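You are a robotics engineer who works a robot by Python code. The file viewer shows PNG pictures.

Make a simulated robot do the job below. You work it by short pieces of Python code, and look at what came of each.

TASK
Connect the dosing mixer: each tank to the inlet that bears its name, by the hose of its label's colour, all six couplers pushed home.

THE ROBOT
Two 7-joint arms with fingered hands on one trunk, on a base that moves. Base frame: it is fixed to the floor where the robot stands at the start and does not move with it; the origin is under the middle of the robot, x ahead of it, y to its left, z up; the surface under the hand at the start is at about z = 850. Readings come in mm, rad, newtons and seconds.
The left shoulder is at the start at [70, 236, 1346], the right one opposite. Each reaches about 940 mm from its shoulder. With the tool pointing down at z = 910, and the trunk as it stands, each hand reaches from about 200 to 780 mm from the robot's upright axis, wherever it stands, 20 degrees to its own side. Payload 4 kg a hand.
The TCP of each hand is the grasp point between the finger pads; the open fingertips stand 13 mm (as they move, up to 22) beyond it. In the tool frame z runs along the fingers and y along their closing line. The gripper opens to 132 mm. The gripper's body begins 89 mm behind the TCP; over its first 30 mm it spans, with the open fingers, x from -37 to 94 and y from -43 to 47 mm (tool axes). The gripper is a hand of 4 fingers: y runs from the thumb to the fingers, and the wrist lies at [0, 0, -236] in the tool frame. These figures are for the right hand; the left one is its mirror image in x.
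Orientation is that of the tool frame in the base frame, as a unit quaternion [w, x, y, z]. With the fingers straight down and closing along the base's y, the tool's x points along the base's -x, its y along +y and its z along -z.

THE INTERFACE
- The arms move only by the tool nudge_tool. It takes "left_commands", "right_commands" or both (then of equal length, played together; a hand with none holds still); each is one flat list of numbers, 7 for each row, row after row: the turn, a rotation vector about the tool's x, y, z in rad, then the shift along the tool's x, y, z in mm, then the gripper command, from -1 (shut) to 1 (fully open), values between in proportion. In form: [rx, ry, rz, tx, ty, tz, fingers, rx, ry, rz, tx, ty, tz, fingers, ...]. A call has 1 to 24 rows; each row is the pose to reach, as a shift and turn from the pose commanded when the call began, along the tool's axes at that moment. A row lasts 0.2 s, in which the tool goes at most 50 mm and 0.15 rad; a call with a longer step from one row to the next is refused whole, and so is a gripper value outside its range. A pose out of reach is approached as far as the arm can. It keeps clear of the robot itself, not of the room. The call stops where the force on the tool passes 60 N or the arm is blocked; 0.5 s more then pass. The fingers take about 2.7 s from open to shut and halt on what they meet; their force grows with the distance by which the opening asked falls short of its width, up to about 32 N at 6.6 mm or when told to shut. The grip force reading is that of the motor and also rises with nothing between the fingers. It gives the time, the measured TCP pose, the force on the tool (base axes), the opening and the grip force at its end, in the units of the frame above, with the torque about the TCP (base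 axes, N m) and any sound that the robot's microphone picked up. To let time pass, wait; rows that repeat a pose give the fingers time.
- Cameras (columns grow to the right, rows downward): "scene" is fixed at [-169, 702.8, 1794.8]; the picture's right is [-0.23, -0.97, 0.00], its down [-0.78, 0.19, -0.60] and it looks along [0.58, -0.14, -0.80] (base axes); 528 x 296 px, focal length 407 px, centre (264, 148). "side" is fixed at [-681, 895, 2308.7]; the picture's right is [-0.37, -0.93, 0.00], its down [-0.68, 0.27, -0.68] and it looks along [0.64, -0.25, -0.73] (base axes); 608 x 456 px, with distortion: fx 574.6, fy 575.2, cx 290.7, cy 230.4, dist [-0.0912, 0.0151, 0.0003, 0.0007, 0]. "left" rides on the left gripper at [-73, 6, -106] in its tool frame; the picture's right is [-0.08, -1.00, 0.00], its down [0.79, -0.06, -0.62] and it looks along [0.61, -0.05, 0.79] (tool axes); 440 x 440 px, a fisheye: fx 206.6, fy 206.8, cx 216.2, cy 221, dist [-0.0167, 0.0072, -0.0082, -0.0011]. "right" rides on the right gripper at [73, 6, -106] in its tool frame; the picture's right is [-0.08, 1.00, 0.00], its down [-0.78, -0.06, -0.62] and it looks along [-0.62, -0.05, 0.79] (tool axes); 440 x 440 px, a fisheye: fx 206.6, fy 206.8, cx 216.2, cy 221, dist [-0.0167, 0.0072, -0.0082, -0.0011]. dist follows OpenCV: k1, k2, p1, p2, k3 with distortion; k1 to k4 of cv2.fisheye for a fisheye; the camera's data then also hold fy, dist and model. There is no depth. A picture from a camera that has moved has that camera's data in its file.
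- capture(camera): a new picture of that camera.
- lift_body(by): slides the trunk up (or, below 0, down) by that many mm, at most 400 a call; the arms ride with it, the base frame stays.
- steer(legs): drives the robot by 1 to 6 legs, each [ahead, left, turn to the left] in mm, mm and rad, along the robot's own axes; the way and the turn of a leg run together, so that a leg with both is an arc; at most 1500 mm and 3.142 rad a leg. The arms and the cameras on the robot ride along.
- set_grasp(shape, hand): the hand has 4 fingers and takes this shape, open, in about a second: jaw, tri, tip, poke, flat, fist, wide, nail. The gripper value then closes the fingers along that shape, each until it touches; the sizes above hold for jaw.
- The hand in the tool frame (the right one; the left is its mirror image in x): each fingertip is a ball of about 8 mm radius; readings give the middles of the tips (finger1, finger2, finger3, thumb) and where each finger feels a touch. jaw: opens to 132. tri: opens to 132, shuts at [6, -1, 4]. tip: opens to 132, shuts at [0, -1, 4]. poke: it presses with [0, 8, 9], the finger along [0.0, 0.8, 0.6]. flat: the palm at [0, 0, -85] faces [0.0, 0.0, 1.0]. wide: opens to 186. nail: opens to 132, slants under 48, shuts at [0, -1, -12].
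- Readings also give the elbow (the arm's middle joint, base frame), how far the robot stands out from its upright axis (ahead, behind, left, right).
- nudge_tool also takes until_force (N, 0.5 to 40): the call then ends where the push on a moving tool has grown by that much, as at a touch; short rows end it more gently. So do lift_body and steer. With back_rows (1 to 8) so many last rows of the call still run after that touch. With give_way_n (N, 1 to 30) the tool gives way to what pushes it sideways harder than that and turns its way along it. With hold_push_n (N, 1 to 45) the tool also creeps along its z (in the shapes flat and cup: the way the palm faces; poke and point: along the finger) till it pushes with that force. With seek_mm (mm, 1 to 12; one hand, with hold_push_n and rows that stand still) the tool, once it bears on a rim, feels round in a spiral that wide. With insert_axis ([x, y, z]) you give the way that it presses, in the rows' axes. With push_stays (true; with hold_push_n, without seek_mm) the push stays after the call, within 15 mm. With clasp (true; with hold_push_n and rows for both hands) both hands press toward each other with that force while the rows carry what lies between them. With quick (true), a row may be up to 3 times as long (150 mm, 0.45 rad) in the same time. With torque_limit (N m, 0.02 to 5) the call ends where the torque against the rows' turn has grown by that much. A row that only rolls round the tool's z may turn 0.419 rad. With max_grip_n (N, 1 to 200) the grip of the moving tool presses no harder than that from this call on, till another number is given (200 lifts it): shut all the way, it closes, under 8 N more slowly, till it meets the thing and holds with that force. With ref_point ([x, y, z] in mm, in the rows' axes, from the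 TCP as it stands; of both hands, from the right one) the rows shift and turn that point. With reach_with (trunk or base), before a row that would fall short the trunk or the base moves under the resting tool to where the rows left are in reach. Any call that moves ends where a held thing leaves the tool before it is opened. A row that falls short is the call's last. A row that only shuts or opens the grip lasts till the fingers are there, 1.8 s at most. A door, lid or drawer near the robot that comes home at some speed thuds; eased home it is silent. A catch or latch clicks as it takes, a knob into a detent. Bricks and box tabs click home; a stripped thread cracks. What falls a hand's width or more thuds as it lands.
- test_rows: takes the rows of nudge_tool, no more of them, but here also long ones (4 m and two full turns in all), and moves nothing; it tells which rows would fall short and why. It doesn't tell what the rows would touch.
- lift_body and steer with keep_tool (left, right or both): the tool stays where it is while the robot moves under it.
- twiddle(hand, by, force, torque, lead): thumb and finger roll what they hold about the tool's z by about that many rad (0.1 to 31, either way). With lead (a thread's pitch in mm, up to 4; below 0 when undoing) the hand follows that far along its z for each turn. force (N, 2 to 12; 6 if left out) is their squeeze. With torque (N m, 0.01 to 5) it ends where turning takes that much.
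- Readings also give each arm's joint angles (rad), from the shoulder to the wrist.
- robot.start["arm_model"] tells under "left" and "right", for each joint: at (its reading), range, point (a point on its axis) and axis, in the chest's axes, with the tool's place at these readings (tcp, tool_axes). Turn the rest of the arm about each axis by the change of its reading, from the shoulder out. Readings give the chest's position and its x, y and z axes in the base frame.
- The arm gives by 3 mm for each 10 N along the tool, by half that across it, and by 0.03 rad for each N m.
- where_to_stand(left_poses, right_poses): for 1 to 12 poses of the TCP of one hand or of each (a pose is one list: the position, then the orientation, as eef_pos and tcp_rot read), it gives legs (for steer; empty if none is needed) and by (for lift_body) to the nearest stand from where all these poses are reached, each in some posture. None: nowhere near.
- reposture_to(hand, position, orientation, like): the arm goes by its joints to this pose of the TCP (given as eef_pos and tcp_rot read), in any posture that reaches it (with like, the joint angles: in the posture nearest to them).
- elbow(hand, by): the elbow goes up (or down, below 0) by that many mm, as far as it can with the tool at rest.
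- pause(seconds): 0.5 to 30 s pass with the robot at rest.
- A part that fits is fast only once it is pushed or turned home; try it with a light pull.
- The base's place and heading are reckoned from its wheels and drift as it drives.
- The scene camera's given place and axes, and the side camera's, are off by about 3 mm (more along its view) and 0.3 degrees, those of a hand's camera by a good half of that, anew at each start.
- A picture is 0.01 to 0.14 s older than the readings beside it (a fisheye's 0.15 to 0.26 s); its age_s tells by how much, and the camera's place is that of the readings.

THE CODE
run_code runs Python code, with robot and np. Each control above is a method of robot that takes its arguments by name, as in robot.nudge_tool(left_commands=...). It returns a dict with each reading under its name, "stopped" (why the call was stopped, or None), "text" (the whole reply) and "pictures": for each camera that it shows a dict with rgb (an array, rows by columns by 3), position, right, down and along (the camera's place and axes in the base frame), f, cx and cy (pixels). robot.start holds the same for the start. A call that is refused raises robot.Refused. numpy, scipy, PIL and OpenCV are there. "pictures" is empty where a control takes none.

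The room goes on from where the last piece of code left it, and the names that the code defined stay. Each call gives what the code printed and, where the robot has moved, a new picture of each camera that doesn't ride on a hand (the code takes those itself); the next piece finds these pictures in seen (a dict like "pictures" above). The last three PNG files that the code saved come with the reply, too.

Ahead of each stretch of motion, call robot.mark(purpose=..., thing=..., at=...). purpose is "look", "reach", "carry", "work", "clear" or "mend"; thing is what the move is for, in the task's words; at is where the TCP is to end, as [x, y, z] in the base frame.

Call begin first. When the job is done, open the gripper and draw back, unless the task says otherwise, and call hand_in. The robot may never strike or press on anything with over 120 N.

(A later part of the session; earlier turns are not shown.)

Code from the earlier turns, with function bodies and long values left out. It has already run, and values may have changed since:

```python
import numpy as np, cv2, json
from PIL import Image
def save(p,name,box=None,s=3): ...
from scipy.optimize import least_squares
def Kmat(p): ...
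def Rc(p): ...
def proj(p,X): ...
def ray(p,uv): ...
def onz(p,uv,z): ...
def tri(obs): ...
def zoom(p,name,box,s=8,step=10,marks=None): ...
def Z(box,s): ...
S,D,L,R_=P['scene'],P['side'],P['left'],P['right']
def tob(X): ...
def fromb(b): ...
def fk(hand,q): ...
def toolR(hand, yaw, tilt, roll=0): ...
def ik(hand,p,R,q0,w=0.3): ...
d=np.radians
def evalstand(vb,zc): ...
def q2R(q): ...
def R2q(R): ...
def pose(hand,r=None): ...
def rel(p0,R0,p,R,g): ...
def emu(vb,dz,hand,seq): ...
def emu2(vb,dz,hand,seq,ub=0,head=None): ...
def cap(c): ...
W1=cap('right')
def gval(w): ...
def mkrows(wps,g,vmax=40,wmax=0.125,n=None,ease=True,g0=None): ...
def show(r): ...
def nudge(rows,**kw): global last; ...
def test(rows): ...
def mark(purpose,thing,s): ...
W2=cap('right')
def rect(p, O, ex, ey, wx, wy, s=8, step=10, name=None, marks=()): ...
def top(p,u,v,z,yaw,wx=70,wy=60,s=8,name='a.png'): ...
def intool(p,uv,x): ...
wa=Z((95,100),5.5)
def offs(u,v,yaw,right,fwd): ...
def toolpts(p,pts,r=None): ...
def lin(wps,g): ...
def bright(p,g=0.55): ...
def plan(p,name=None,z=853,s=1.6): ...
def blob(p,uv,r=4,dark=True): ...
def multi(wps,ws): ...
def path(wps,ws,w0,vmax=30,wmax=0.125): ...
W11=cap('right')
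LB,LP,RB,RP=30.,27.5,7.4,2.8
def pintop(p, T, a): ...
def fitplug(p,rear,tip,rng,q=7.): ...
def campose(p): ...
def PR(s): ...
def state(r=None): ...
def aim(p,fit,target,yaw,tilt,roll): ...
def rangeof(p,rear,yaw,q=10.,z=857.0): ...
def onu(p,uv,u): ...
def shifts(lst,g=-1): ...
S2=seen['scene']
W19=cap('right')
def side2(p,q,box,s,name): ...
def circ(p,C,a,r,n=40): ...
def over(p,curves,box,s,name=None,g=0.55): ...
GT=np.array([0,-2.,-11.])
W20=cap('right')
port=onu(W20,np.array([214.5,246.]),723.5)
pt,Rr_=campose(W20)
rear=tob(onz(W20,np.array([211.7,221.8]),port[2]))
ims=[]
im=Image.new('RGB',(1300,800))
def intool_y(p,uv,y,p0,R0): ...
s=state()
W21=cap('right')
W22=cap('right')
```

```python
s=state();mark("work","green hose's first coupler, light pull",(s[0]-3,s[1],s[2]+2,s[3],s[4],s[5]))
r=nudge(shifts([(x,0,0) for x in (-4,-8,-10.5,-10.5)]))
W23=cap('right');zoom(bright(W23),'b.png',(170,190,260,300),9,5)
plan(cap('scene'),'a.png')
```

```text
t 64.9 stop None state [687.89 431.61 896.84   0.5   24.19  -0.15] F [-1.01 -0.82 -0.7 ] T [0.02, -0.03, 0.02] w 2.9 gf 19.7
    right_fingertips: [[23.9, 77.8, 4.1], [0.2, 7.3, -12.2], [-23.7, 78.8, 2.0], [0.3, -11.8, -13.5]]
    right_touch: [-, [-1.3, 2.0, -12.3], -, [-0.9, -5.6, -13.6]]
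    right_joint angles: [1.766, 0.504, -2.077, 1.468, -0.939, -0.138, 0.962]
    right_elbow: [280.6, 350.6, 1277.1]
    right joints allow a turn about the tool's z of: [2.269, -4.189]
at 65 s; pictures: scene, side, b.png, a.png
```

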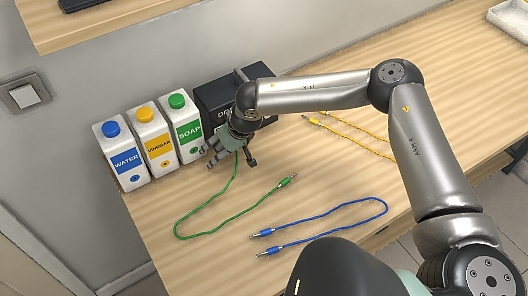

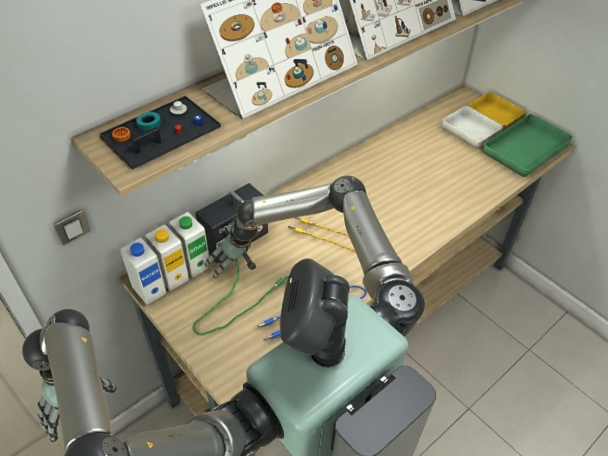

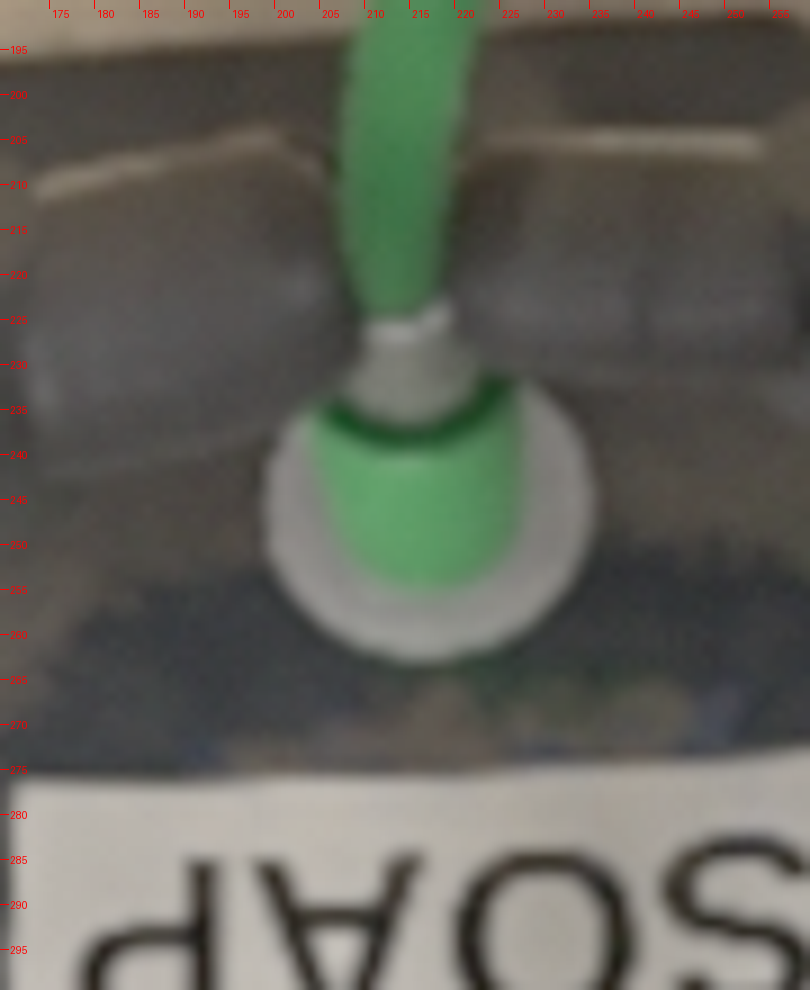

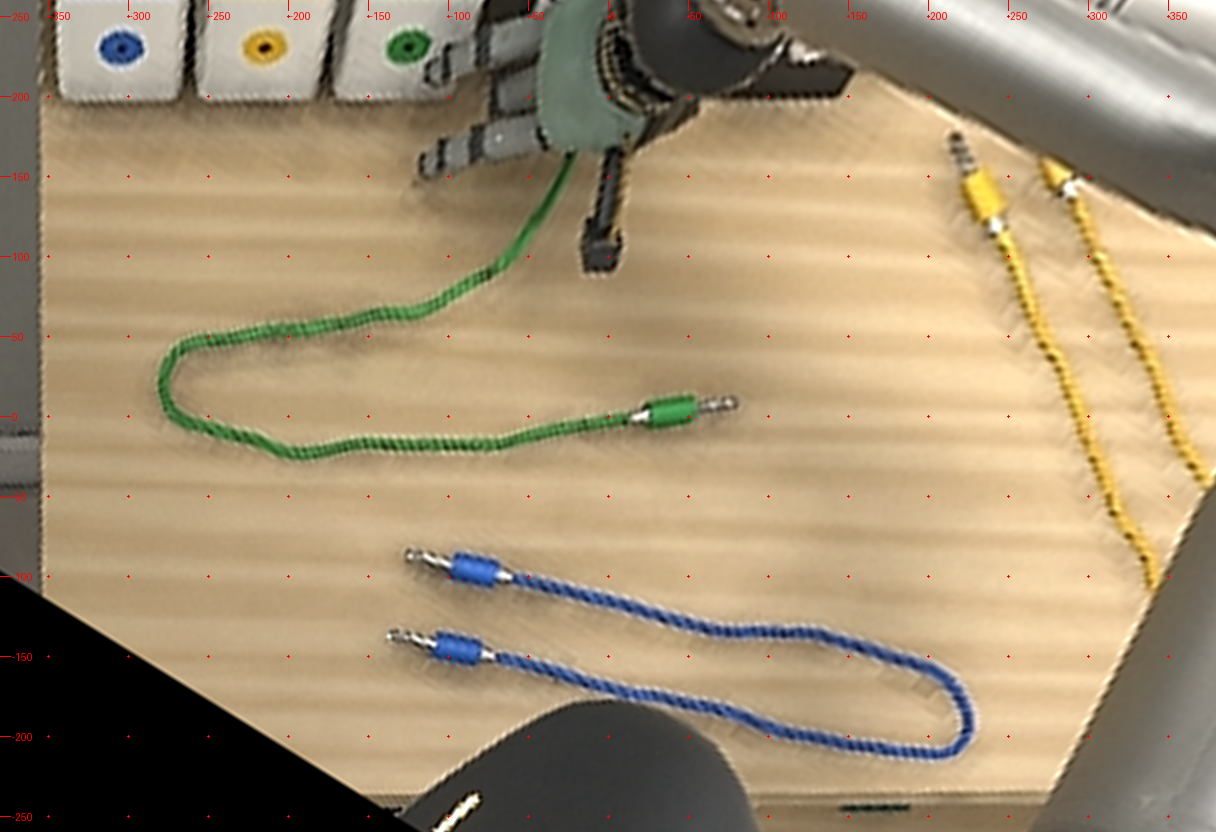

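```python
r=nudge(shifts([(x,0,0) for x in (-2.5,-2.5,-2.5)]))
W24=cap('right');side2(bright(W23),bright(W24),(185,200,250,280),9,'b.png')
```

```text
t 65.6 stop None state [686.72 431.37 898.53   0.38  24.3   -0.14] F [ 2.82 -0.4  -0.2 ] T [0.0, 0.04, 0.0] w 2.3 gf 20.5
    right_mean force: [3.7, 0.55, -0.06]
    right_fingertips: [[23.9, 77.8, 4.1], [0.1, 6.9, -10.9], [-23.7, 78.8, 2.0], [0.3, -11.8, -13.5]]
    right_touch: [-, [-0.7, 1.5, -11.6], -, [-0.7, -5.2, -13.2]]
    right_joint angles: [1.789, 0.501, -2.103, 1.48, -0.925, -0.129, 0.983]
    right_elbow: [275.8, 352.4, 1279.4]
    right joints allow a turn about the tool's z of: [2.269, -4.189]
at 66 s; pictures: scene, side, b.png
```

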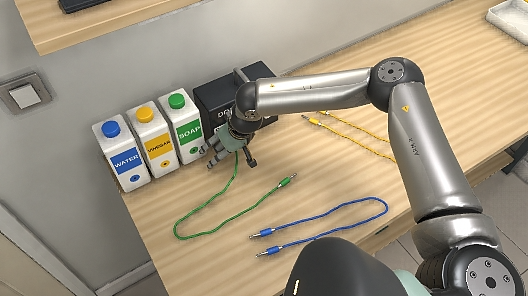

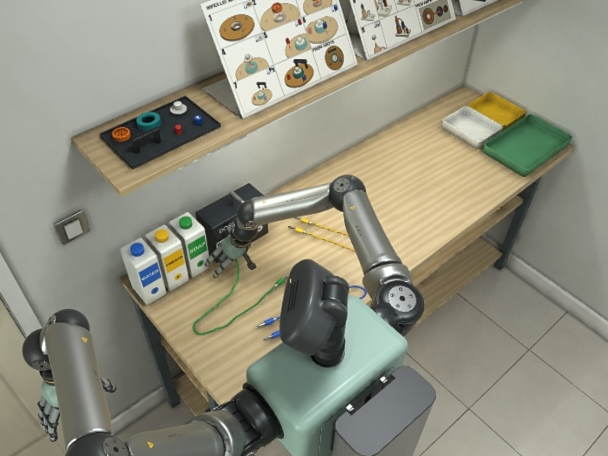

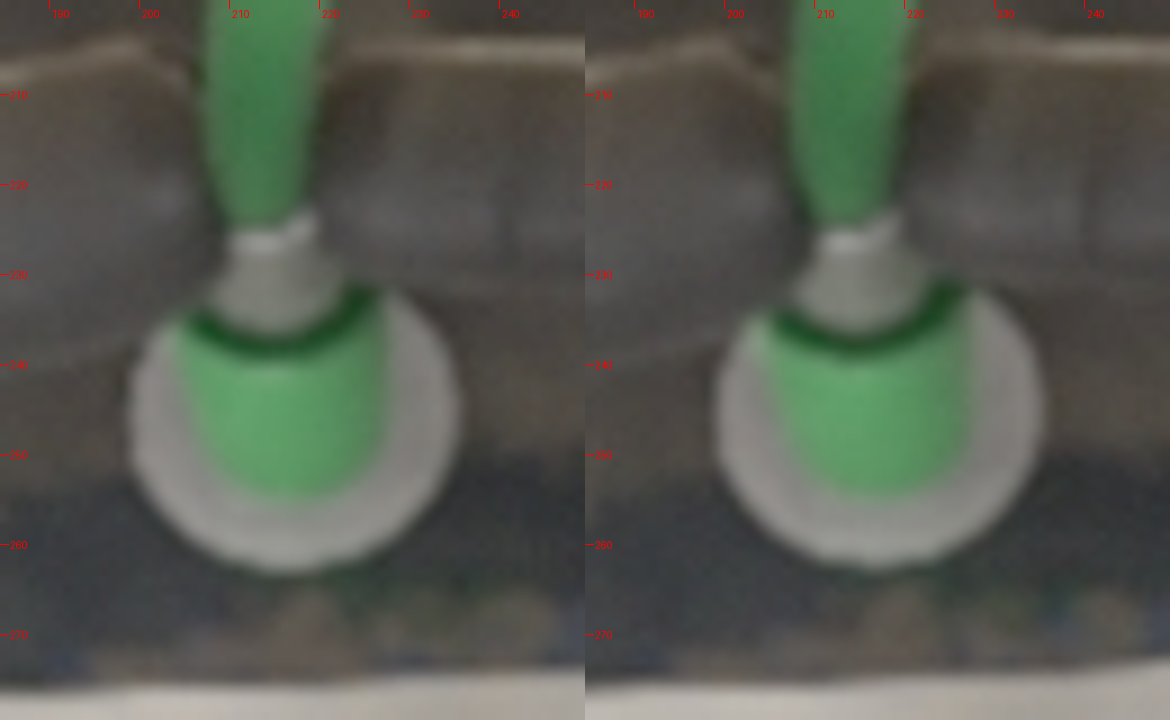

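```python
s=state();hov=(527,380,882,-80,15,1.7)
mark("clear","green hose's first coupler",(670,430,925,-3,23,0))
nudge([0,0,0,0,0,0,gval(26)])
rows=mkrows([(676,431,922,-2,23,0),(615,408,940,-33,19,1),(545,385,912,-70,16,1.5),hov],gval(26),vmax=24,wmax=0.135);print(len(rows)//7)
t=robot.test_rows(right_commands=rows)['text'];print(t)
if 'every row' in t:
    mark("reach","green hose's second coupler",hov)
    nudge(rows)
    Wh=cap('right');s=state();top(Wh,s[0],s[1],856.8,s[3],60,65,7,name='a.png');save(bright(Wh,.7),'b.png',None,2)
    print(tob(campose(Wh)[0]+campose(Wh)[1]@GT))
```

```text
t 66.8 stop None state [685.72 432.02 896.95   0.39  24.08  -0.1 ] F [-0.57  0.19 -0.3 ] T [-0.01, 0.02, -0.04] w 24.8 gf 0.1
    right_mean force: [1.38, 0.34, -0.26]
    right_fingertips: [[22.6, 101.4, -11.3], [-0.8, 20.6, -11.0], [-22.9, 102.0, -12.6], [0.3, -22.8, -11.1]]
    right_joint angles: [1.789, 0.501, -2.103, 1.484, -0.927, -0.129, 0.983]
    right_elbow: [280.7, 349.0, 1284.2]
    right joints allow a turn about the tool's z of: [2.269, -4.189]
15
every row is in reach
right fingertips at the last pose, as now bent (base frame): [[461.0, 596.0, 881.0], [400.0, 538.0, 884.0], [482.0, 556.0, 893.0], [361.0, 517.0, 883.0]]
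t 70.3 stop None state [526.93 380.09 882.37 -80.12  14.98   1.61] F [0.57 0.13 0.2 ] T [0.01, -0.03, 0.01] w 24.8 gf 0.1
    right_fingertips: [[22.6, 101.4, -11.3], [-0.8, 20.6, -11.0], [-22.9, 102.0, -12.6], [0.3, -22.8, -11.1]]
    right_joint angles: [1.84, 0.517, -2.15, 1.761, -1.302, -0.012, 2.599]
    right_elbow: [277.1, 344.4, 1301.0]
    right joints allow a turn about the tool's z of: [0.349, -5.76]
[526.15 381.82 881.84]
at 70 s; pictures: scene, side, a.png, b.png
```

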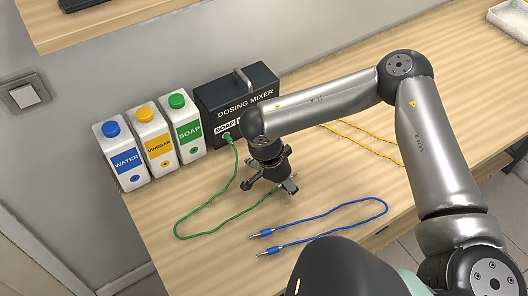

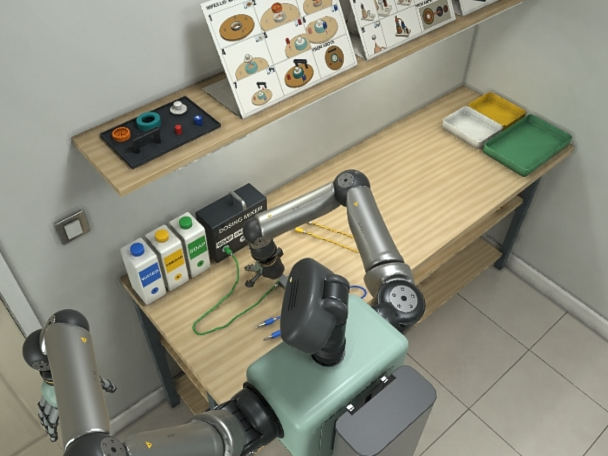

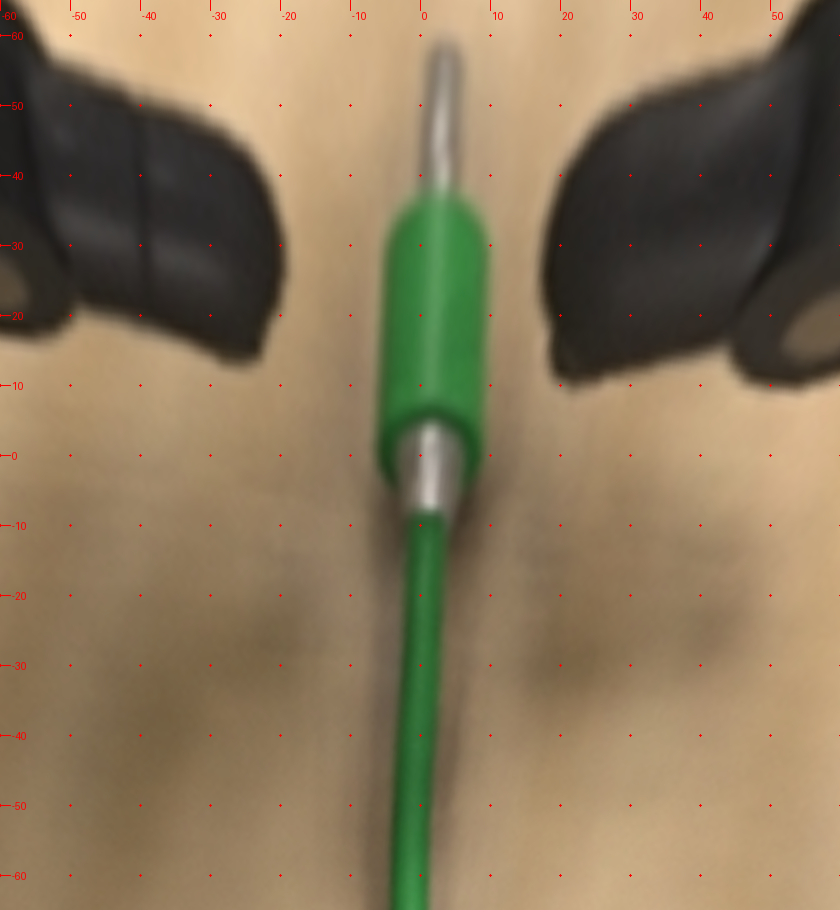

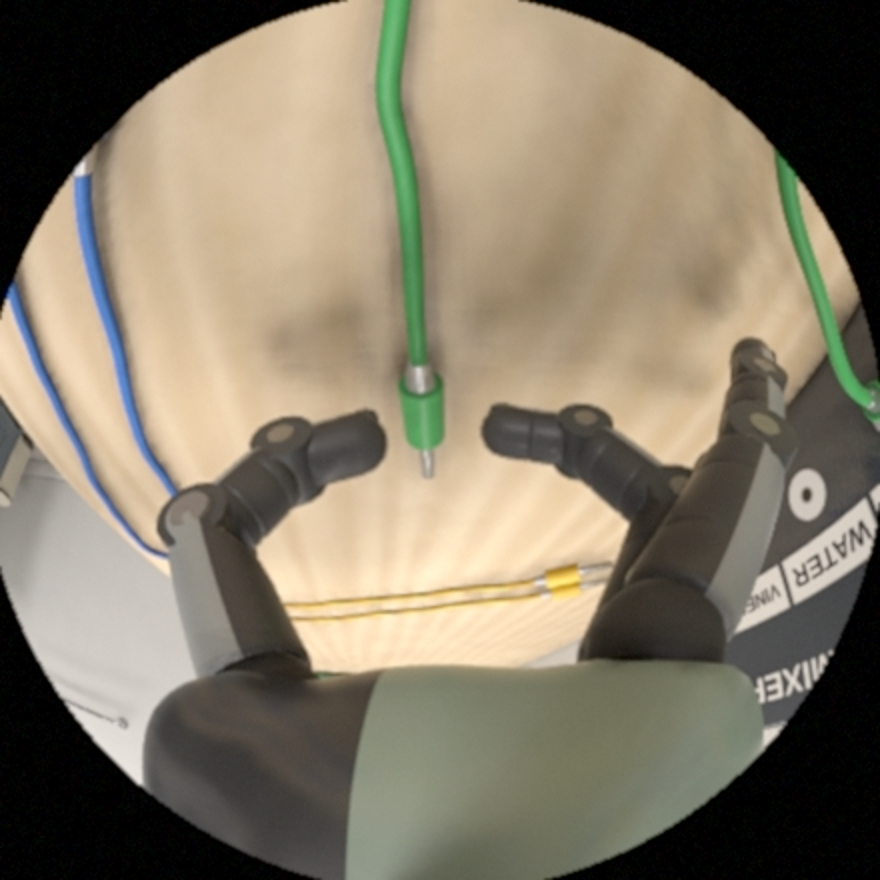

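```python
def down_close(gp,yw,tl,rl,w,grip=20,z0=None,purpose="reach",thing=""):
    s=state();mark(purpose,thing,(gp[0],gp[1],858,yw,tl,rl))
    zs=[z for z in (878,873,868,864,861,859,857,855,853) if z<s[2]-2]
    r=nudge(lin([(gp[0],gp[1],z,yw,tl,rl) for z in zs],gval(w)),until_force=4)
    if state()[2]>863: print('stopped high');return False
    nudge([0,0,0,0,0,0,-1]*5,max_grip_n=grip,hold_push_n=3);return True
s=state();gp=offs(s[0],s[1],s[3],0.3,-3.2)
down_close(gp,s[3],15,1.7,26,thing="green hose's second coupler")
Wg=cap('right');s=state();top(Wg,s[0],s[1],856.8,s[3],50,70,7,name='a.png');zoom(bright(Wg),'b.png',(160,190,280,290),9,5)
```

```text
t 72.5 stop stopped in row 8 (right hand): the force on the tool changed by as much as was asked; the commanded pose now lies on the row's line, as far along as the tool got state [525.38 384.05 858.87 -80.01  14.93   1.7 ] F [-0.35  0.54  0.3 ] T [0.0, -0.02, 0.01] w 26.9 gf 0.1
    right_fingertips: [[23.4, 102.8, -11.6], [-0.8, 20.6, -11.0], [-22.9, 102.0, -12.6], [0.3, -22.8, -11.1]]
    right_joint angles: [1.791, 0.503, -2.155, 1.737, -1.278, -0.047, 2.601]
    right_elbow: [280.4, 352.9, 1282.1]
    right joints allow a turn about the tool's z of: [0.349, -5.76]
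    stopped in row 8 (right hand): the force on the tool changed by as much as was asked; the commanded pose now lies on the row's line, as far along as the tool got
t 75.5 stop None state [526.62 384.3  859.64 -80.17  14.77   2.43] F [ 0.89 -0.19  3.7 ] T [0.23, -0.22, -0.03] w 1.5 gf 20.2
    right_mean force: [0.69, 0.67, 3.06]
    right_fingertips: [[23.0, 98.7, -9.0], [0.1, 7.0, -11.0], [-23.5, 87.0, -0.2], [0.4, -12.0, -13.7]]
    right_touch: [[25.5, 99.1, -3.1], [-1.4, 2.0, -10.3], -, [-1.3, -5.8, -11.4]]
    right_joint angles: [1.791, 0.51, -2.155, 1.747, -1.271, -0.061, 2.606]
    right_elbow: [277.3, 346.7, 1285.4]
    right joints allow a turn about the tool's z of: [0.349, -5.76]
at 76 s; pictures: scene, side, a.png, b.png
```

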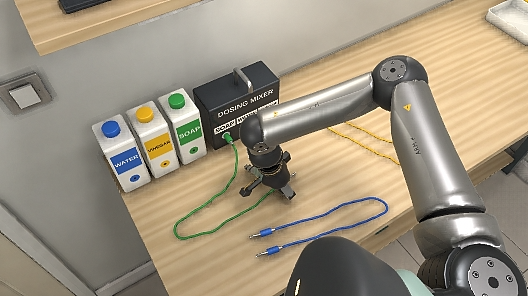

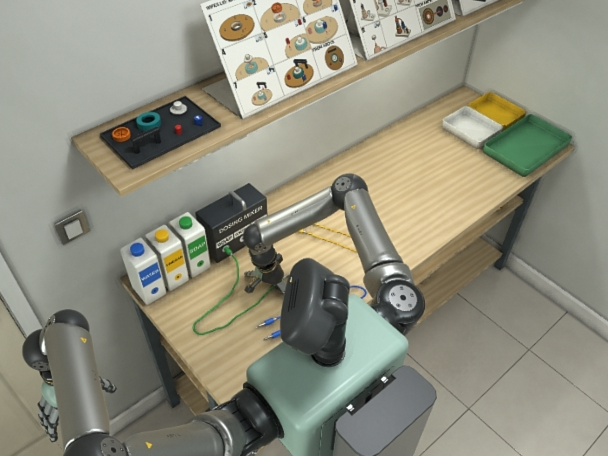

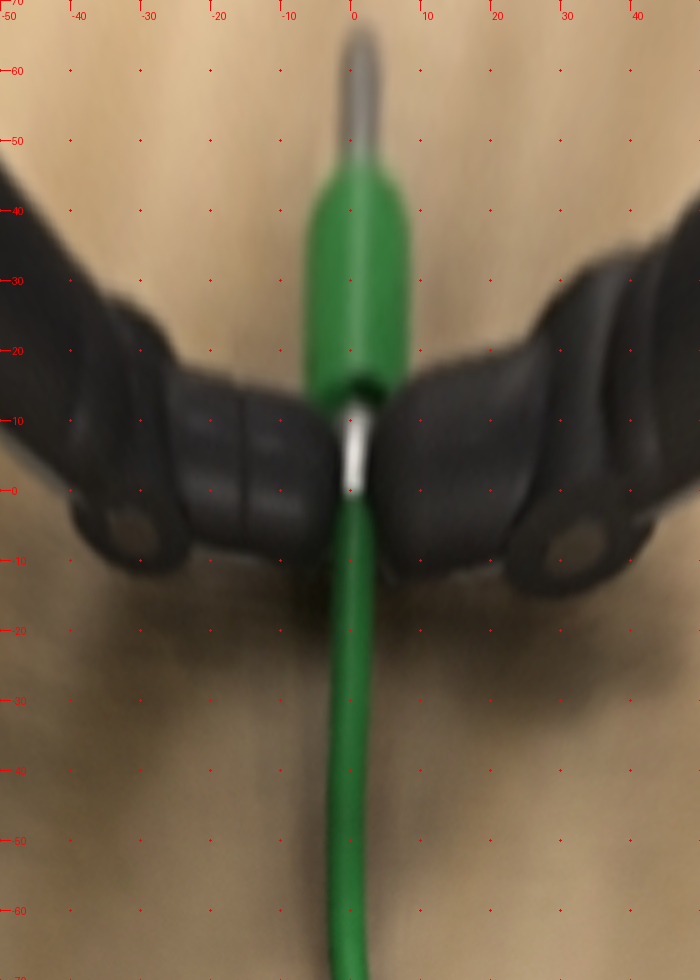

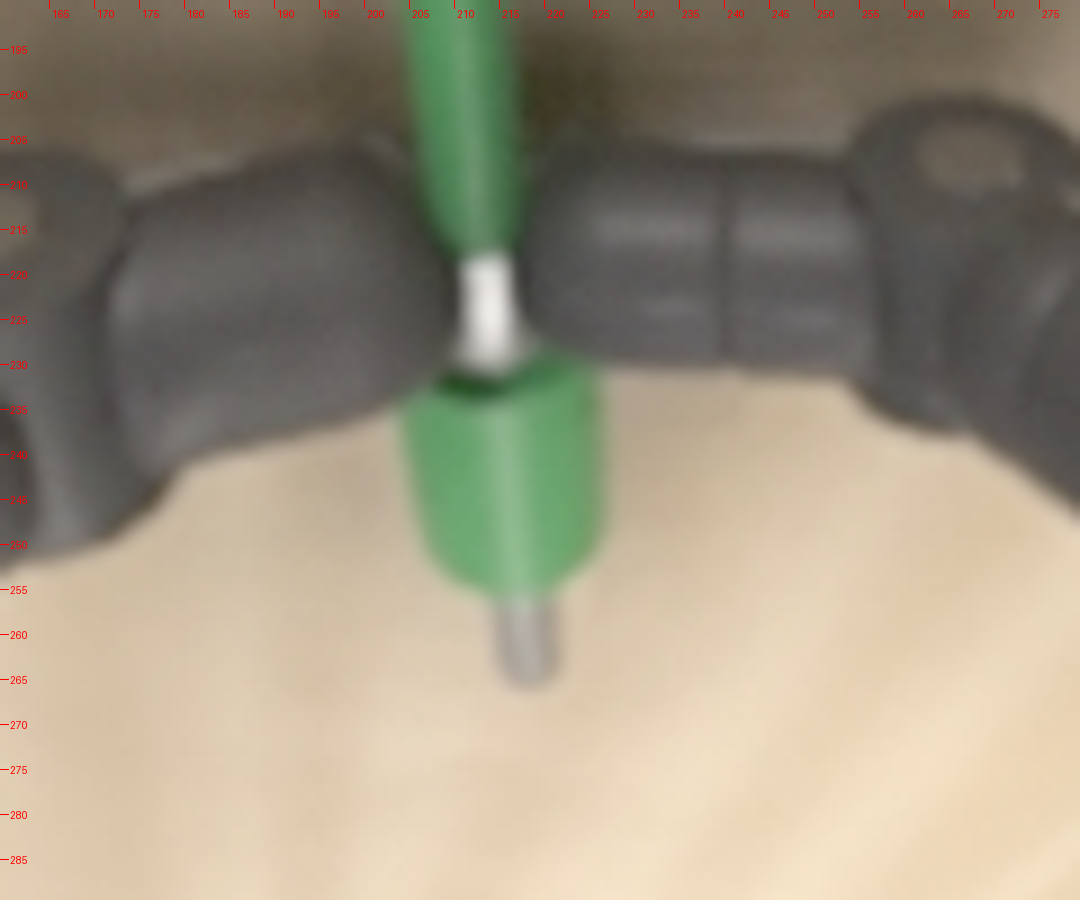

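```python
s=state();mark("carry","green hose's second coupler",(s[0],s[1],885,s[3],15,1.7))
nudge(lin([(s[0],s[1],z,s[3],15,1.7) for z in (864,871,878,885)],-1))
Wl=cap('right');side2(bright(Wg),bright(Wl),(185,195,250,280),9,'b.png')
```

```text
t 76.7 stop None state [525.88 383.84 883.97 -80.04  15.1    1.4 ] F [0.69 0.51 0.  ] T [0.0, -0.02, 0.03] w 1.5 gf 19.9
    right_fingertips: [[22.8, 86.0, 1.2], [0.1, 7.0, -11.0], [-23.6, 88.4, -0.8], [0.4, -12.0, -13.7]]
    right_touch: [-, [-0.4, 1.5, -11.0], -, [-0.7, -6.0, -10.9]]
    right_joint angles: [1.831, 0.511, -2.131, 1.758, -1.323, -0.012, 2.602]
    right_elbow: [275.8, 347.8, 1297.9]
    right joints allow a turn about the tool's z of: [0.349, -5.76]
at 77 s; pictures: scene, side, b.png
```

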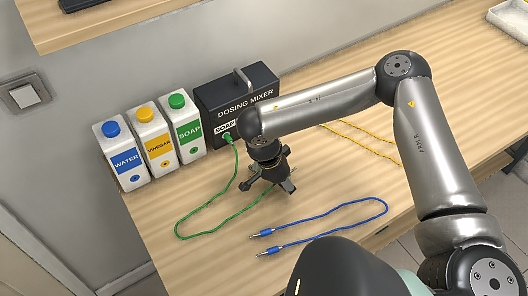

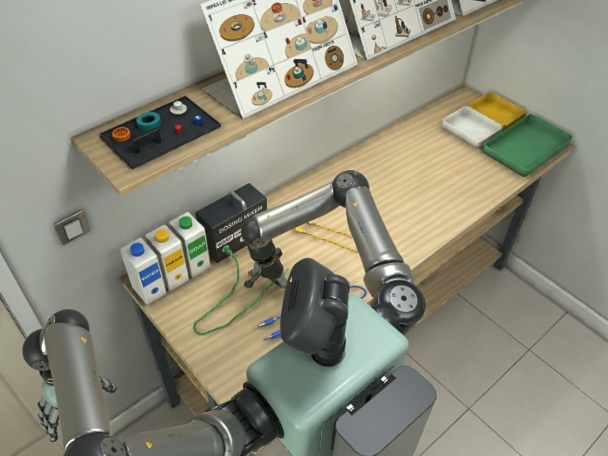

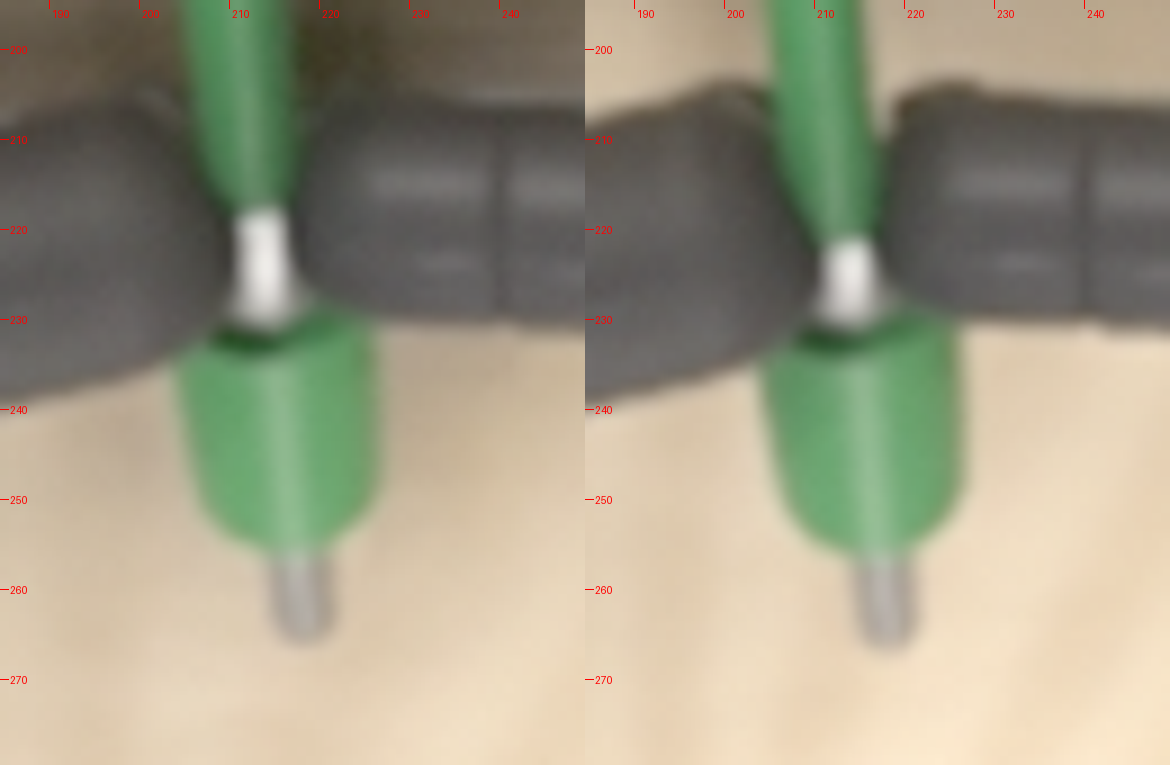

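```python
def rimtop(p,C,a,r):
    vd=C-p['position'];vd/=np.linalg.norm(vd);e=-(vd-a*(vd@a));e/=np.linalg.norm(e);return C+e*r
QB=6.
def fit2(p,rt,ft,tt,rng=None,zq=857.,yaw0=None):
    def mk(x):
        Q=p['position']+ray(p,x[:2])*(rng if rng else x[4]);a=fromb([np.cos(x[2])*np.cos(x[3]),np.sin(x[2])*np.cos(x[3]),np.sin(x[3])]);return Q,a
    def f(x):
        Q,a=mk(x);res=[proj(p,rimtop(p,Q+a*QB,a,RB))[0]-rt,proj(p,rimtop(p,Q+a*(QB+LB),a,RB-0.3))[0]-ft,proj(p,pintop(p,Q+a*(QB+LB+LP),a))[0]-tt]
        if not rng: res.append(np.array([(Q+a*(QB+15))[2]-zq]))
        return np.concatenate(res)
    x0=[213,219,d(state()[3] if yaw0 is None else yaw0),0]+([] if rng else [120.])
    r=least_squares(f,x0);x=r.x;Q,a=mk(x)
    return dict(Q=tob(Q),tip=tob(Q+a*(QB+LB+LP)),yaw=round(float(np.degrees(x[2])),2),pitch=round(float(np.degrees(x[3])),2),rng=float(rng or x[4]),res=np.round(r.fun,1),px=x[:2])
fg=fit2(Wg,np.array([213.3,233.7]),np.array([216.5,255.8]),np.array([218.4,266.3]));print(fg)
fl=fit2(Wl,np.array([213.,233.9]),np.array([216.3,256.3]),np.array([218.1,267.1]),fg['rng']);print(fl)
s=state();so=aim(Wl,fl,(707,533,898.5),s[3]-fl['yaw'],15,1.4);print(so)
rows=mkrows([(543,418,922,-57,15,1.5),(592,488,928,-24,15,1.5),(628,527,908,-3,15,1.5),so],-1,vmax=22,wmax=0.125);print(len(rows)//7)
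t=robot.test_rows(right_commands=rows)['text'];print(t)
if 'every row' in t:
    mark("carry","green hose's second coupler to the SOAP tank",so)
    nudge(rows)
    Ws=cap('right');zoom(bright(Ws,.7),'b.png',(175,195,260,305),9,5);save(bright(Ws,.8),'a.png',None,2)
```

```text
{'Q': array([524.36, 386.25, 857.26]), 'tip': array([535.11, 323.67, 856.35]), 'yaw': -80.25, 'pitch': -0.82, 'rng': 118.71502255915641, 'res': array([-0.1, -0.2,  0.2,  0.4, -0.1, -0.2, -0. ]), 'px': array([210.73, 217.19])}
{'Q': array([525.19, 385.13, 882.8 ]), 'tip': array([535.91, 322.54, 883.04]), 'yaw': -80.28, 'pitch': 0.21, 'rng': 118.71502255915641, 'res': array([-0.1, -0.2,  0.2,  0.5, -0.1, -0.3]), 'px': array([210.48, 217.35])}
(645.4332733809181, 533.9647100641314, 898.7607449489285, 0.23812187817016195, 15.0, 1.4)
15
every row is in reach
right fingertips at the last pose, as now bent (base frame): [[399.0, 788.0, 883.0], [443.0, 718.0, 898.0], [440.0, 803.0, 896.0], [448.0, 700.0, 900.0]]
t 80.3 stop None state [645.78 534.23 897.39   0.21  14.66   1.35] F [ 0.63  0.95 -0.8 ] T [-0.03, -0.03, 0.02] w 1.2 gf 19.6
    right_fingertips: [[22.8, 86.2, -0.4], [0.1, 7.0, -11.0], [-23.6, 88.4, -0.8], [0.4, -12.0, -13.7]]
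    right_touch: [-, [-1.2, 2.1, -8.8], -, [0.4, -6.0, -11.4]]
    right_joint angles: [1.869, 0.227, -2.224, 1.435, -0.913, 0.129, 1.239]
    right_elbow: [272.9, 444.3, 1311.6]
    right joints allow a turn about the tool's z of: [2.094, -4.363]
at 80 s; pictures: scene, side, b.png, a.png
```

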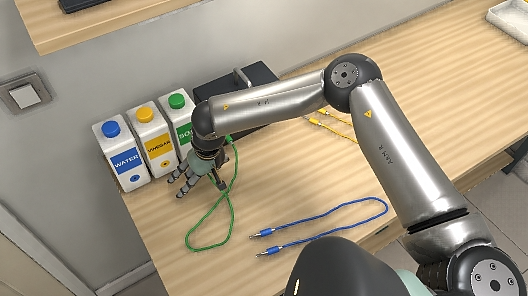

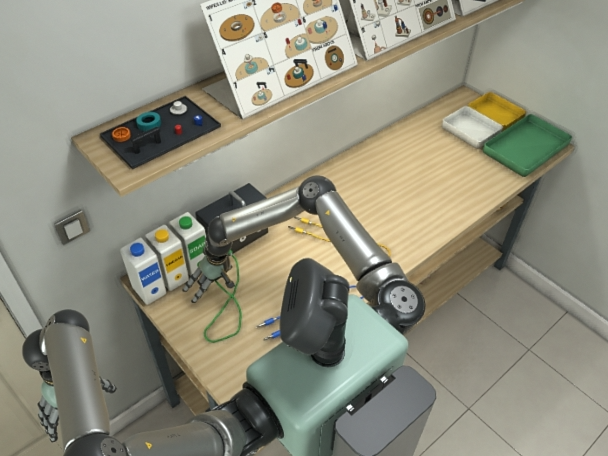

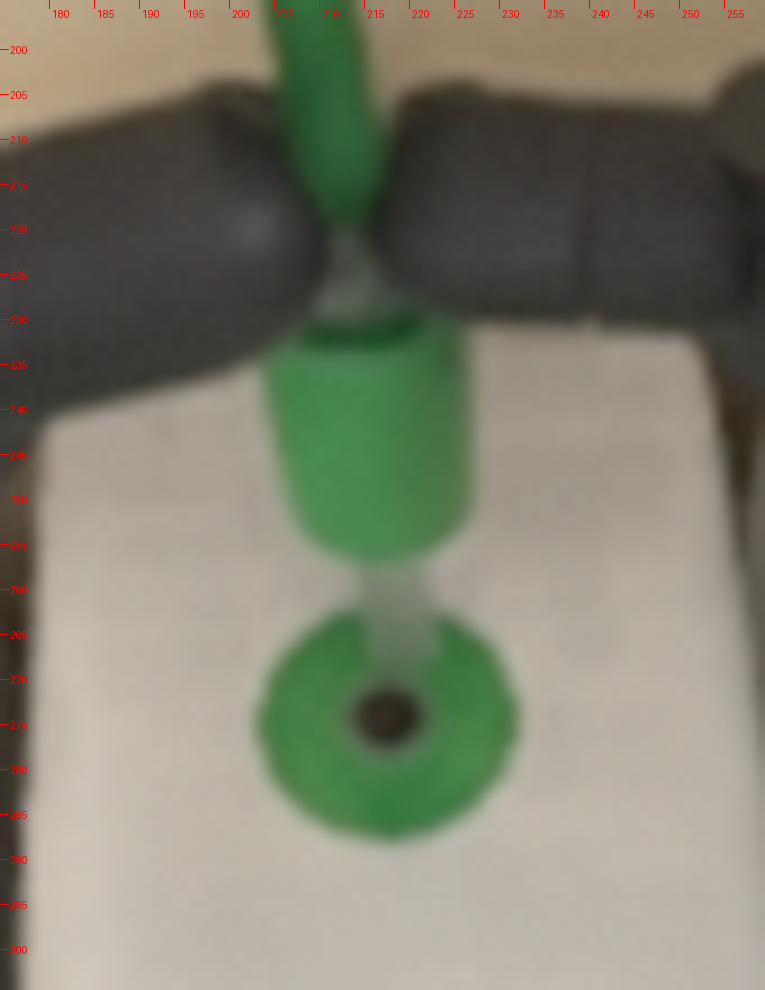

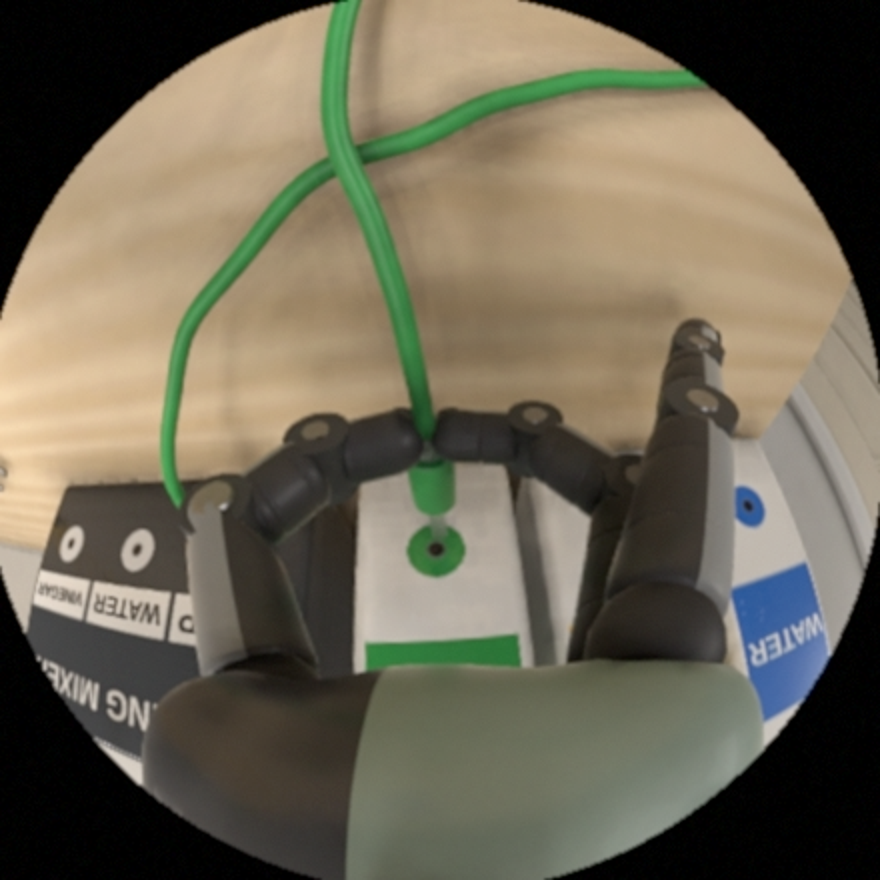

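```python
fs=fit2(Ws,np.array([213.2,233.5]),np.array([216.8,257.4]),np.array([219.5,269.0]),fg['rng']);print(fs)
hs=blob(Ws,(217.7,274.3),5);print(hs,[onu(Ws,hs,u) for u in (722,723.5,725)])
for o in ([(W11,blob(W11,(422.5,201.5),4)),(Ws,hs)],[(W1,wa(473,770)),(Ws,hs)],[(W1,wa(473,770)),(W11,blob(W11,(422.5,201.5),4)),(Ws,hs)]):
    X,e=tri(o);print(tob(X),e)
pt,Rr_=campose(Ws);print(tob(pt+Rr_@GT),state())
port=onu(Ws,hs,723.5)
over(Ws,[(circ(Ws,port,(1,0,0),13.4),(255,0,0)),(circ(Ws,fs['tip'],(1,0,0),2.8,16),(255,255,0))],(195,240,245,295),14,'a.png',.7)
```

```text
{'Q': array([642.85, 534.29, 897.55]), 'tip': array([706.32, 535.29, 899.26]), 'yaw': 0.9, 'pitch': 1.55, 'rng': 118.71502255915641, 'res': array([-0.2, -0.2,  0.5,  0.4, -0.3, -0.2]), 'px': array([210.25, 216.99])}
[217.83 274.12] [array([722.  , 533.53, 899.87]), array([723.5 , 533.46, 899.25]), array([725.  , 533.39, 898.62])]
[719.56 534.53 899.56] [array([-0.6,  1.6]), array([ 0.9, -1.4])]
[717.75 533.73 901.64] [array([-0.1,  0. ]), array([ 0., -0.])]
[719.05 534.46 899.75] [array([ 0.4, -0.1]), array([-0.6,  1.6]), array([ 0.8, -1.5])]
[644.92 535.29 897.89] [645.78 534.23 897.39   0.21  14.66   1.35]
at 80 s; pictures: a.png
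```

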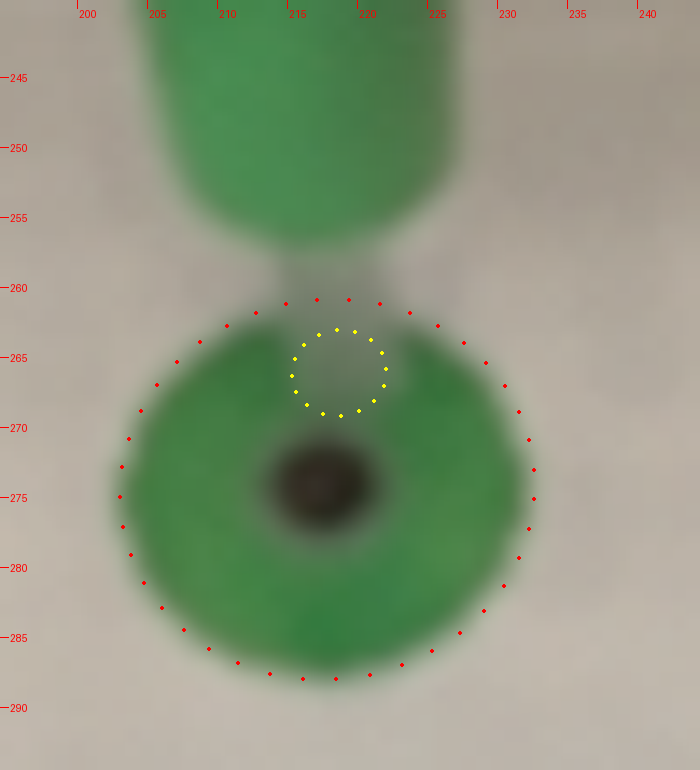

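```python
s=state();mark("work","green hose's second coupler into the SOAP tank",(s[0]+43,s[1]-1,s[2]+1.5,s[3],s[4],s[5]))
S2=cap('scene')
nudge(shifts([(5,-1.8,0.4),(10,-1.8,0.4),(14,-1.8,0.4),(17,-1.8,0.4),(20,-1.8,0.4),(24,-1.6,0.7),(28,-1.3,1.1),(32,-1,1.4),(36,-0.9,1.6),(40,-0.8,1.7),(43,-0.8,1.7)]),until_force=5)
Wi=cap('right');zoom(bright(Wi,.7),'b.png',(175,195,260,305),9,5)
side2(S2,cap('scene'),(120,65,250,195),5.5,'c.png')
```

```text
t 82.6 stop stopped in row 8 (right hand): the force on the tool changed by as much as was asked; the commanded pose now lies on the row's line, as far along as the tool got state [666.56 531.8  898.1    0.08  14.64   1.25] F [ 0.51 -0.38  0.1 ] T [-0.01, -0.01, 0.02] w 1.2 gf 19.8
    right_fingertips: [[23.5, 86.9, -0.7], [0.1, 7.0, -11.0], [-23.6, 88.4, -0.8], [0.4, -12.0, -13.7]]
    right_touch: [-, [-0.2, 1.4, -10.2], -, [-0.9, -6.4, -11.2]]
    right_joint angles: [1.847, 0.199, -2.227, 1.33, -0.911, 0.171, 1.187]
    right_elbow: [269.2, 449.6, 1304.4]
    right joints allow a turn about the tool's z of: [2.094, -4.363]
    stopped in row 8 (right hand): the force on the tool changed by as much as was asked; the commanded pose now lies on the row's line, as far along as the tool got
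at 83 s; pictures: scene, side, b.png, c.png
```

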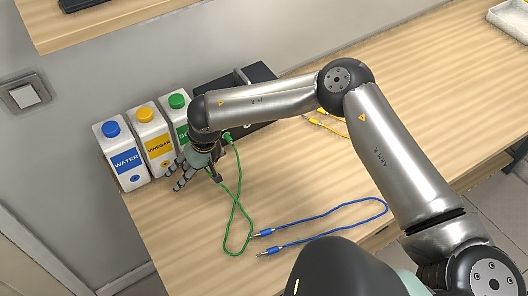

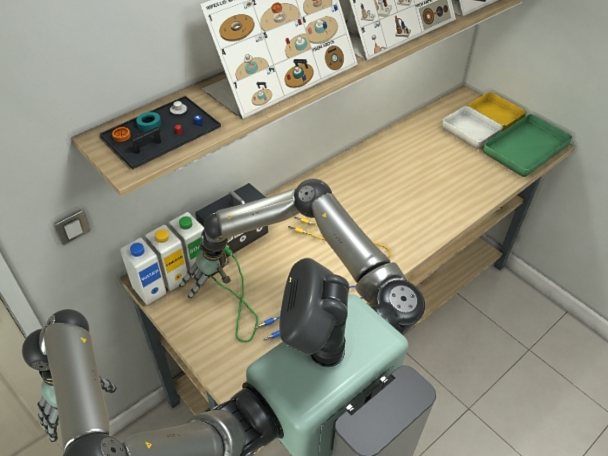

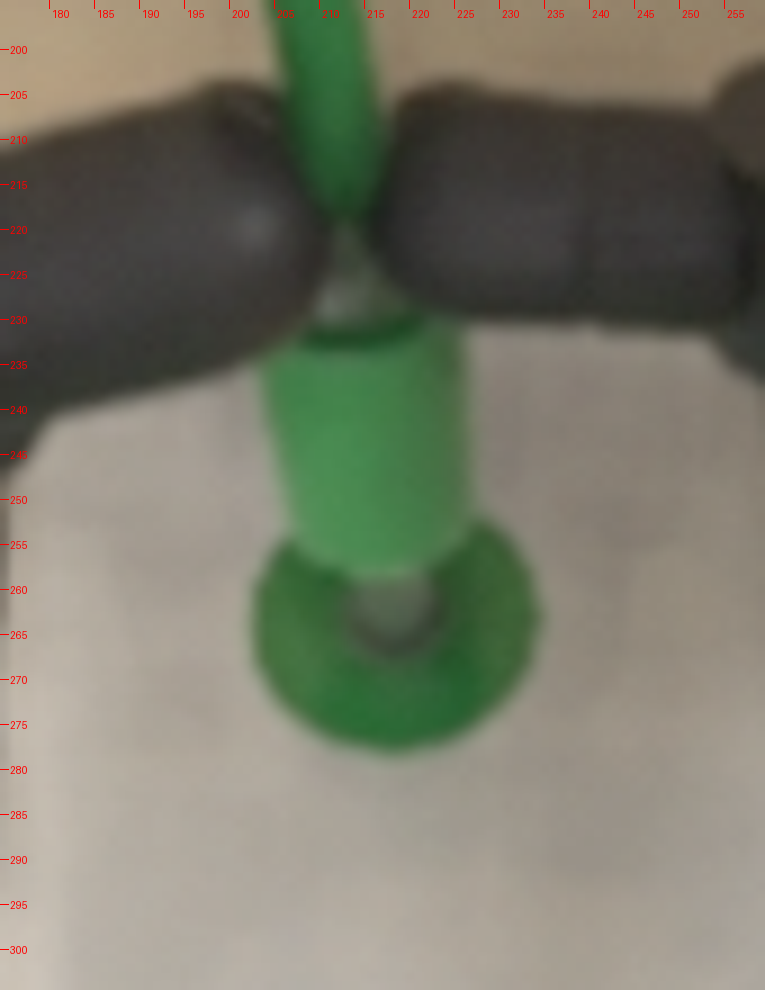

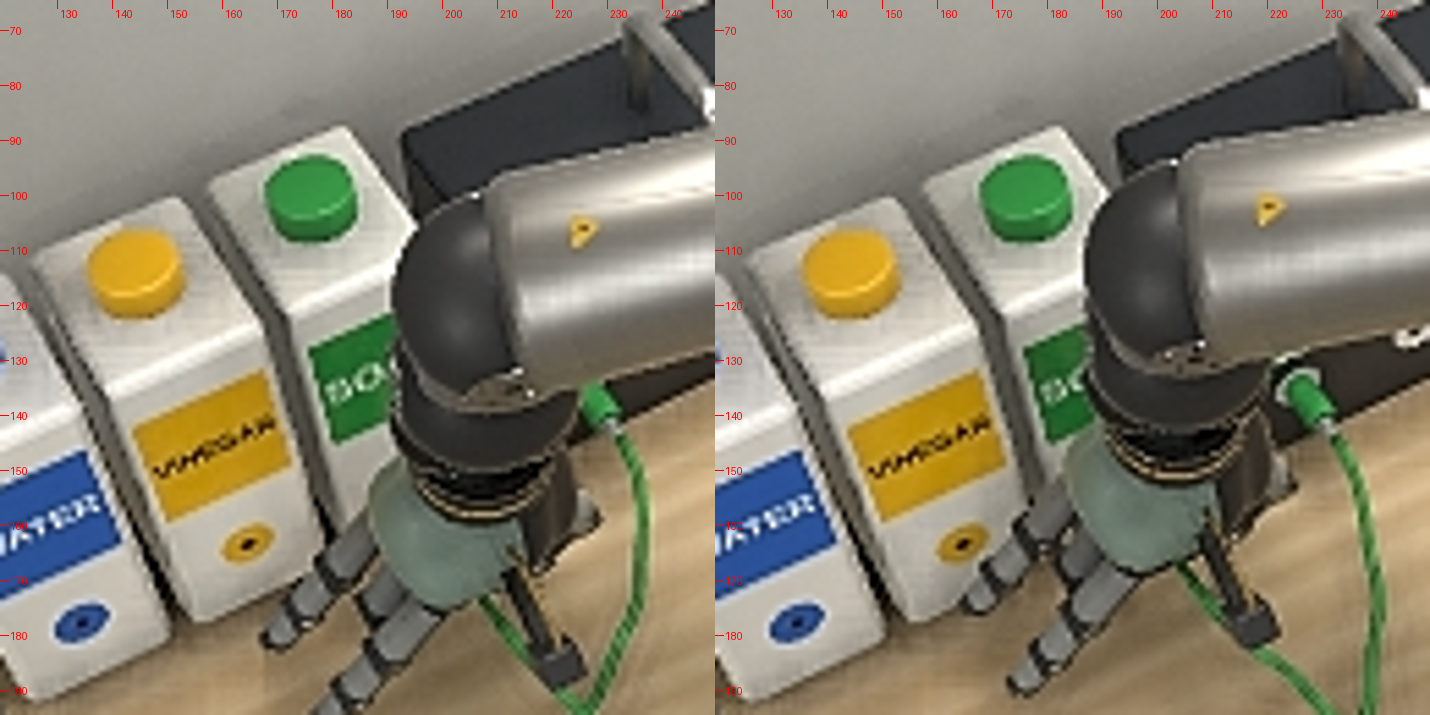

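```python
def inhole(p,ring,rt,ft,rng):
    def mk(x):
        Q=p['position']+ray(p,x[:2])*rng;Pp=p['position']+ray(p,np.array(ring,float))*x[2];a=Pp-Q;L_=np.linalg.norm(a);return Q,Pp,a/L_,L_
    out=[]
    for uf in (721,723.5):
        Pp=fromb(onu(p,np.array(ring,float),uf))
        def f(x):
            Q=p['position']+ray(p,x)*rng;a=(Pp-Q)/np.linalg.norm(Pp-Q)
            return np.r_[proj(p,rimtop(p,Q+a*QB,a,RB))[0]-rt,proj(p,rimtop(p,Q+a*(QB+LB),a,RB-.3))[0]-ft]
        r=least_squares(f,[211,217.]);Q=p['position']+ray(p,r.x)*rng;dq=tob(Pp)-tob(Q)
        print('face',uf,'port',tob(Pp),'port-Q',dq,'gap %.1f'%(dq[0]-QB-LB),'res',np.round(r.fun,1))
inhole(Wi,(218.6,262.9),np.array([213.2,233.5]),np.array([216.8,258.7]),fg['rng'])
print(fit2(Wi,np.array([213.2,233.5]),np.array([216.8,258.7]),np.array([219.5,271.0]),fg['rng']))
X,e=tri([(Ws,hs),(Wi,np.array([218.6,262.7]))]);print(tob(X),e,tob(Ws['position']),tob(Wi['position']))
Sn=cap('scene');Dn=cap('side');zoom(Sn,'a.png',(180,150,300,280),8);zoom(Dn,'b.png',(195,250,300,360),9)
```

```text
face 721 port [721.   533.61 899.4 ] port-Q [54.31  1.4   3.16] gap 18.3 res [-0.2 -0.2  1.   0.2]
face 723.5 port [723.5  533.52 898.19] port-Q [56.66  1.3   1.77] gap 20.7 res [-0.1  0.2  0.9 -0.5]
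{'Q': array([666.71, 532.45, 896.24]), 'tip': array([730.1 , 533.16, 899.88]), 'yaw': 0.64, 'pitch': 3.29, 'rng': 118.71502255915641, 'res': array([-0.1, -0.1,  0.4,  0.3, -0.3, -0.2]), 'px': array([210.4 , 216.98])}
[704.88 534.27 907.01] [array([-0., -0.]), array([0., 0.])] [550.23 541.1  971.5 ] [574.11 539.41 970.2 ]
at 83 s; pictures: a.png, b.png
```

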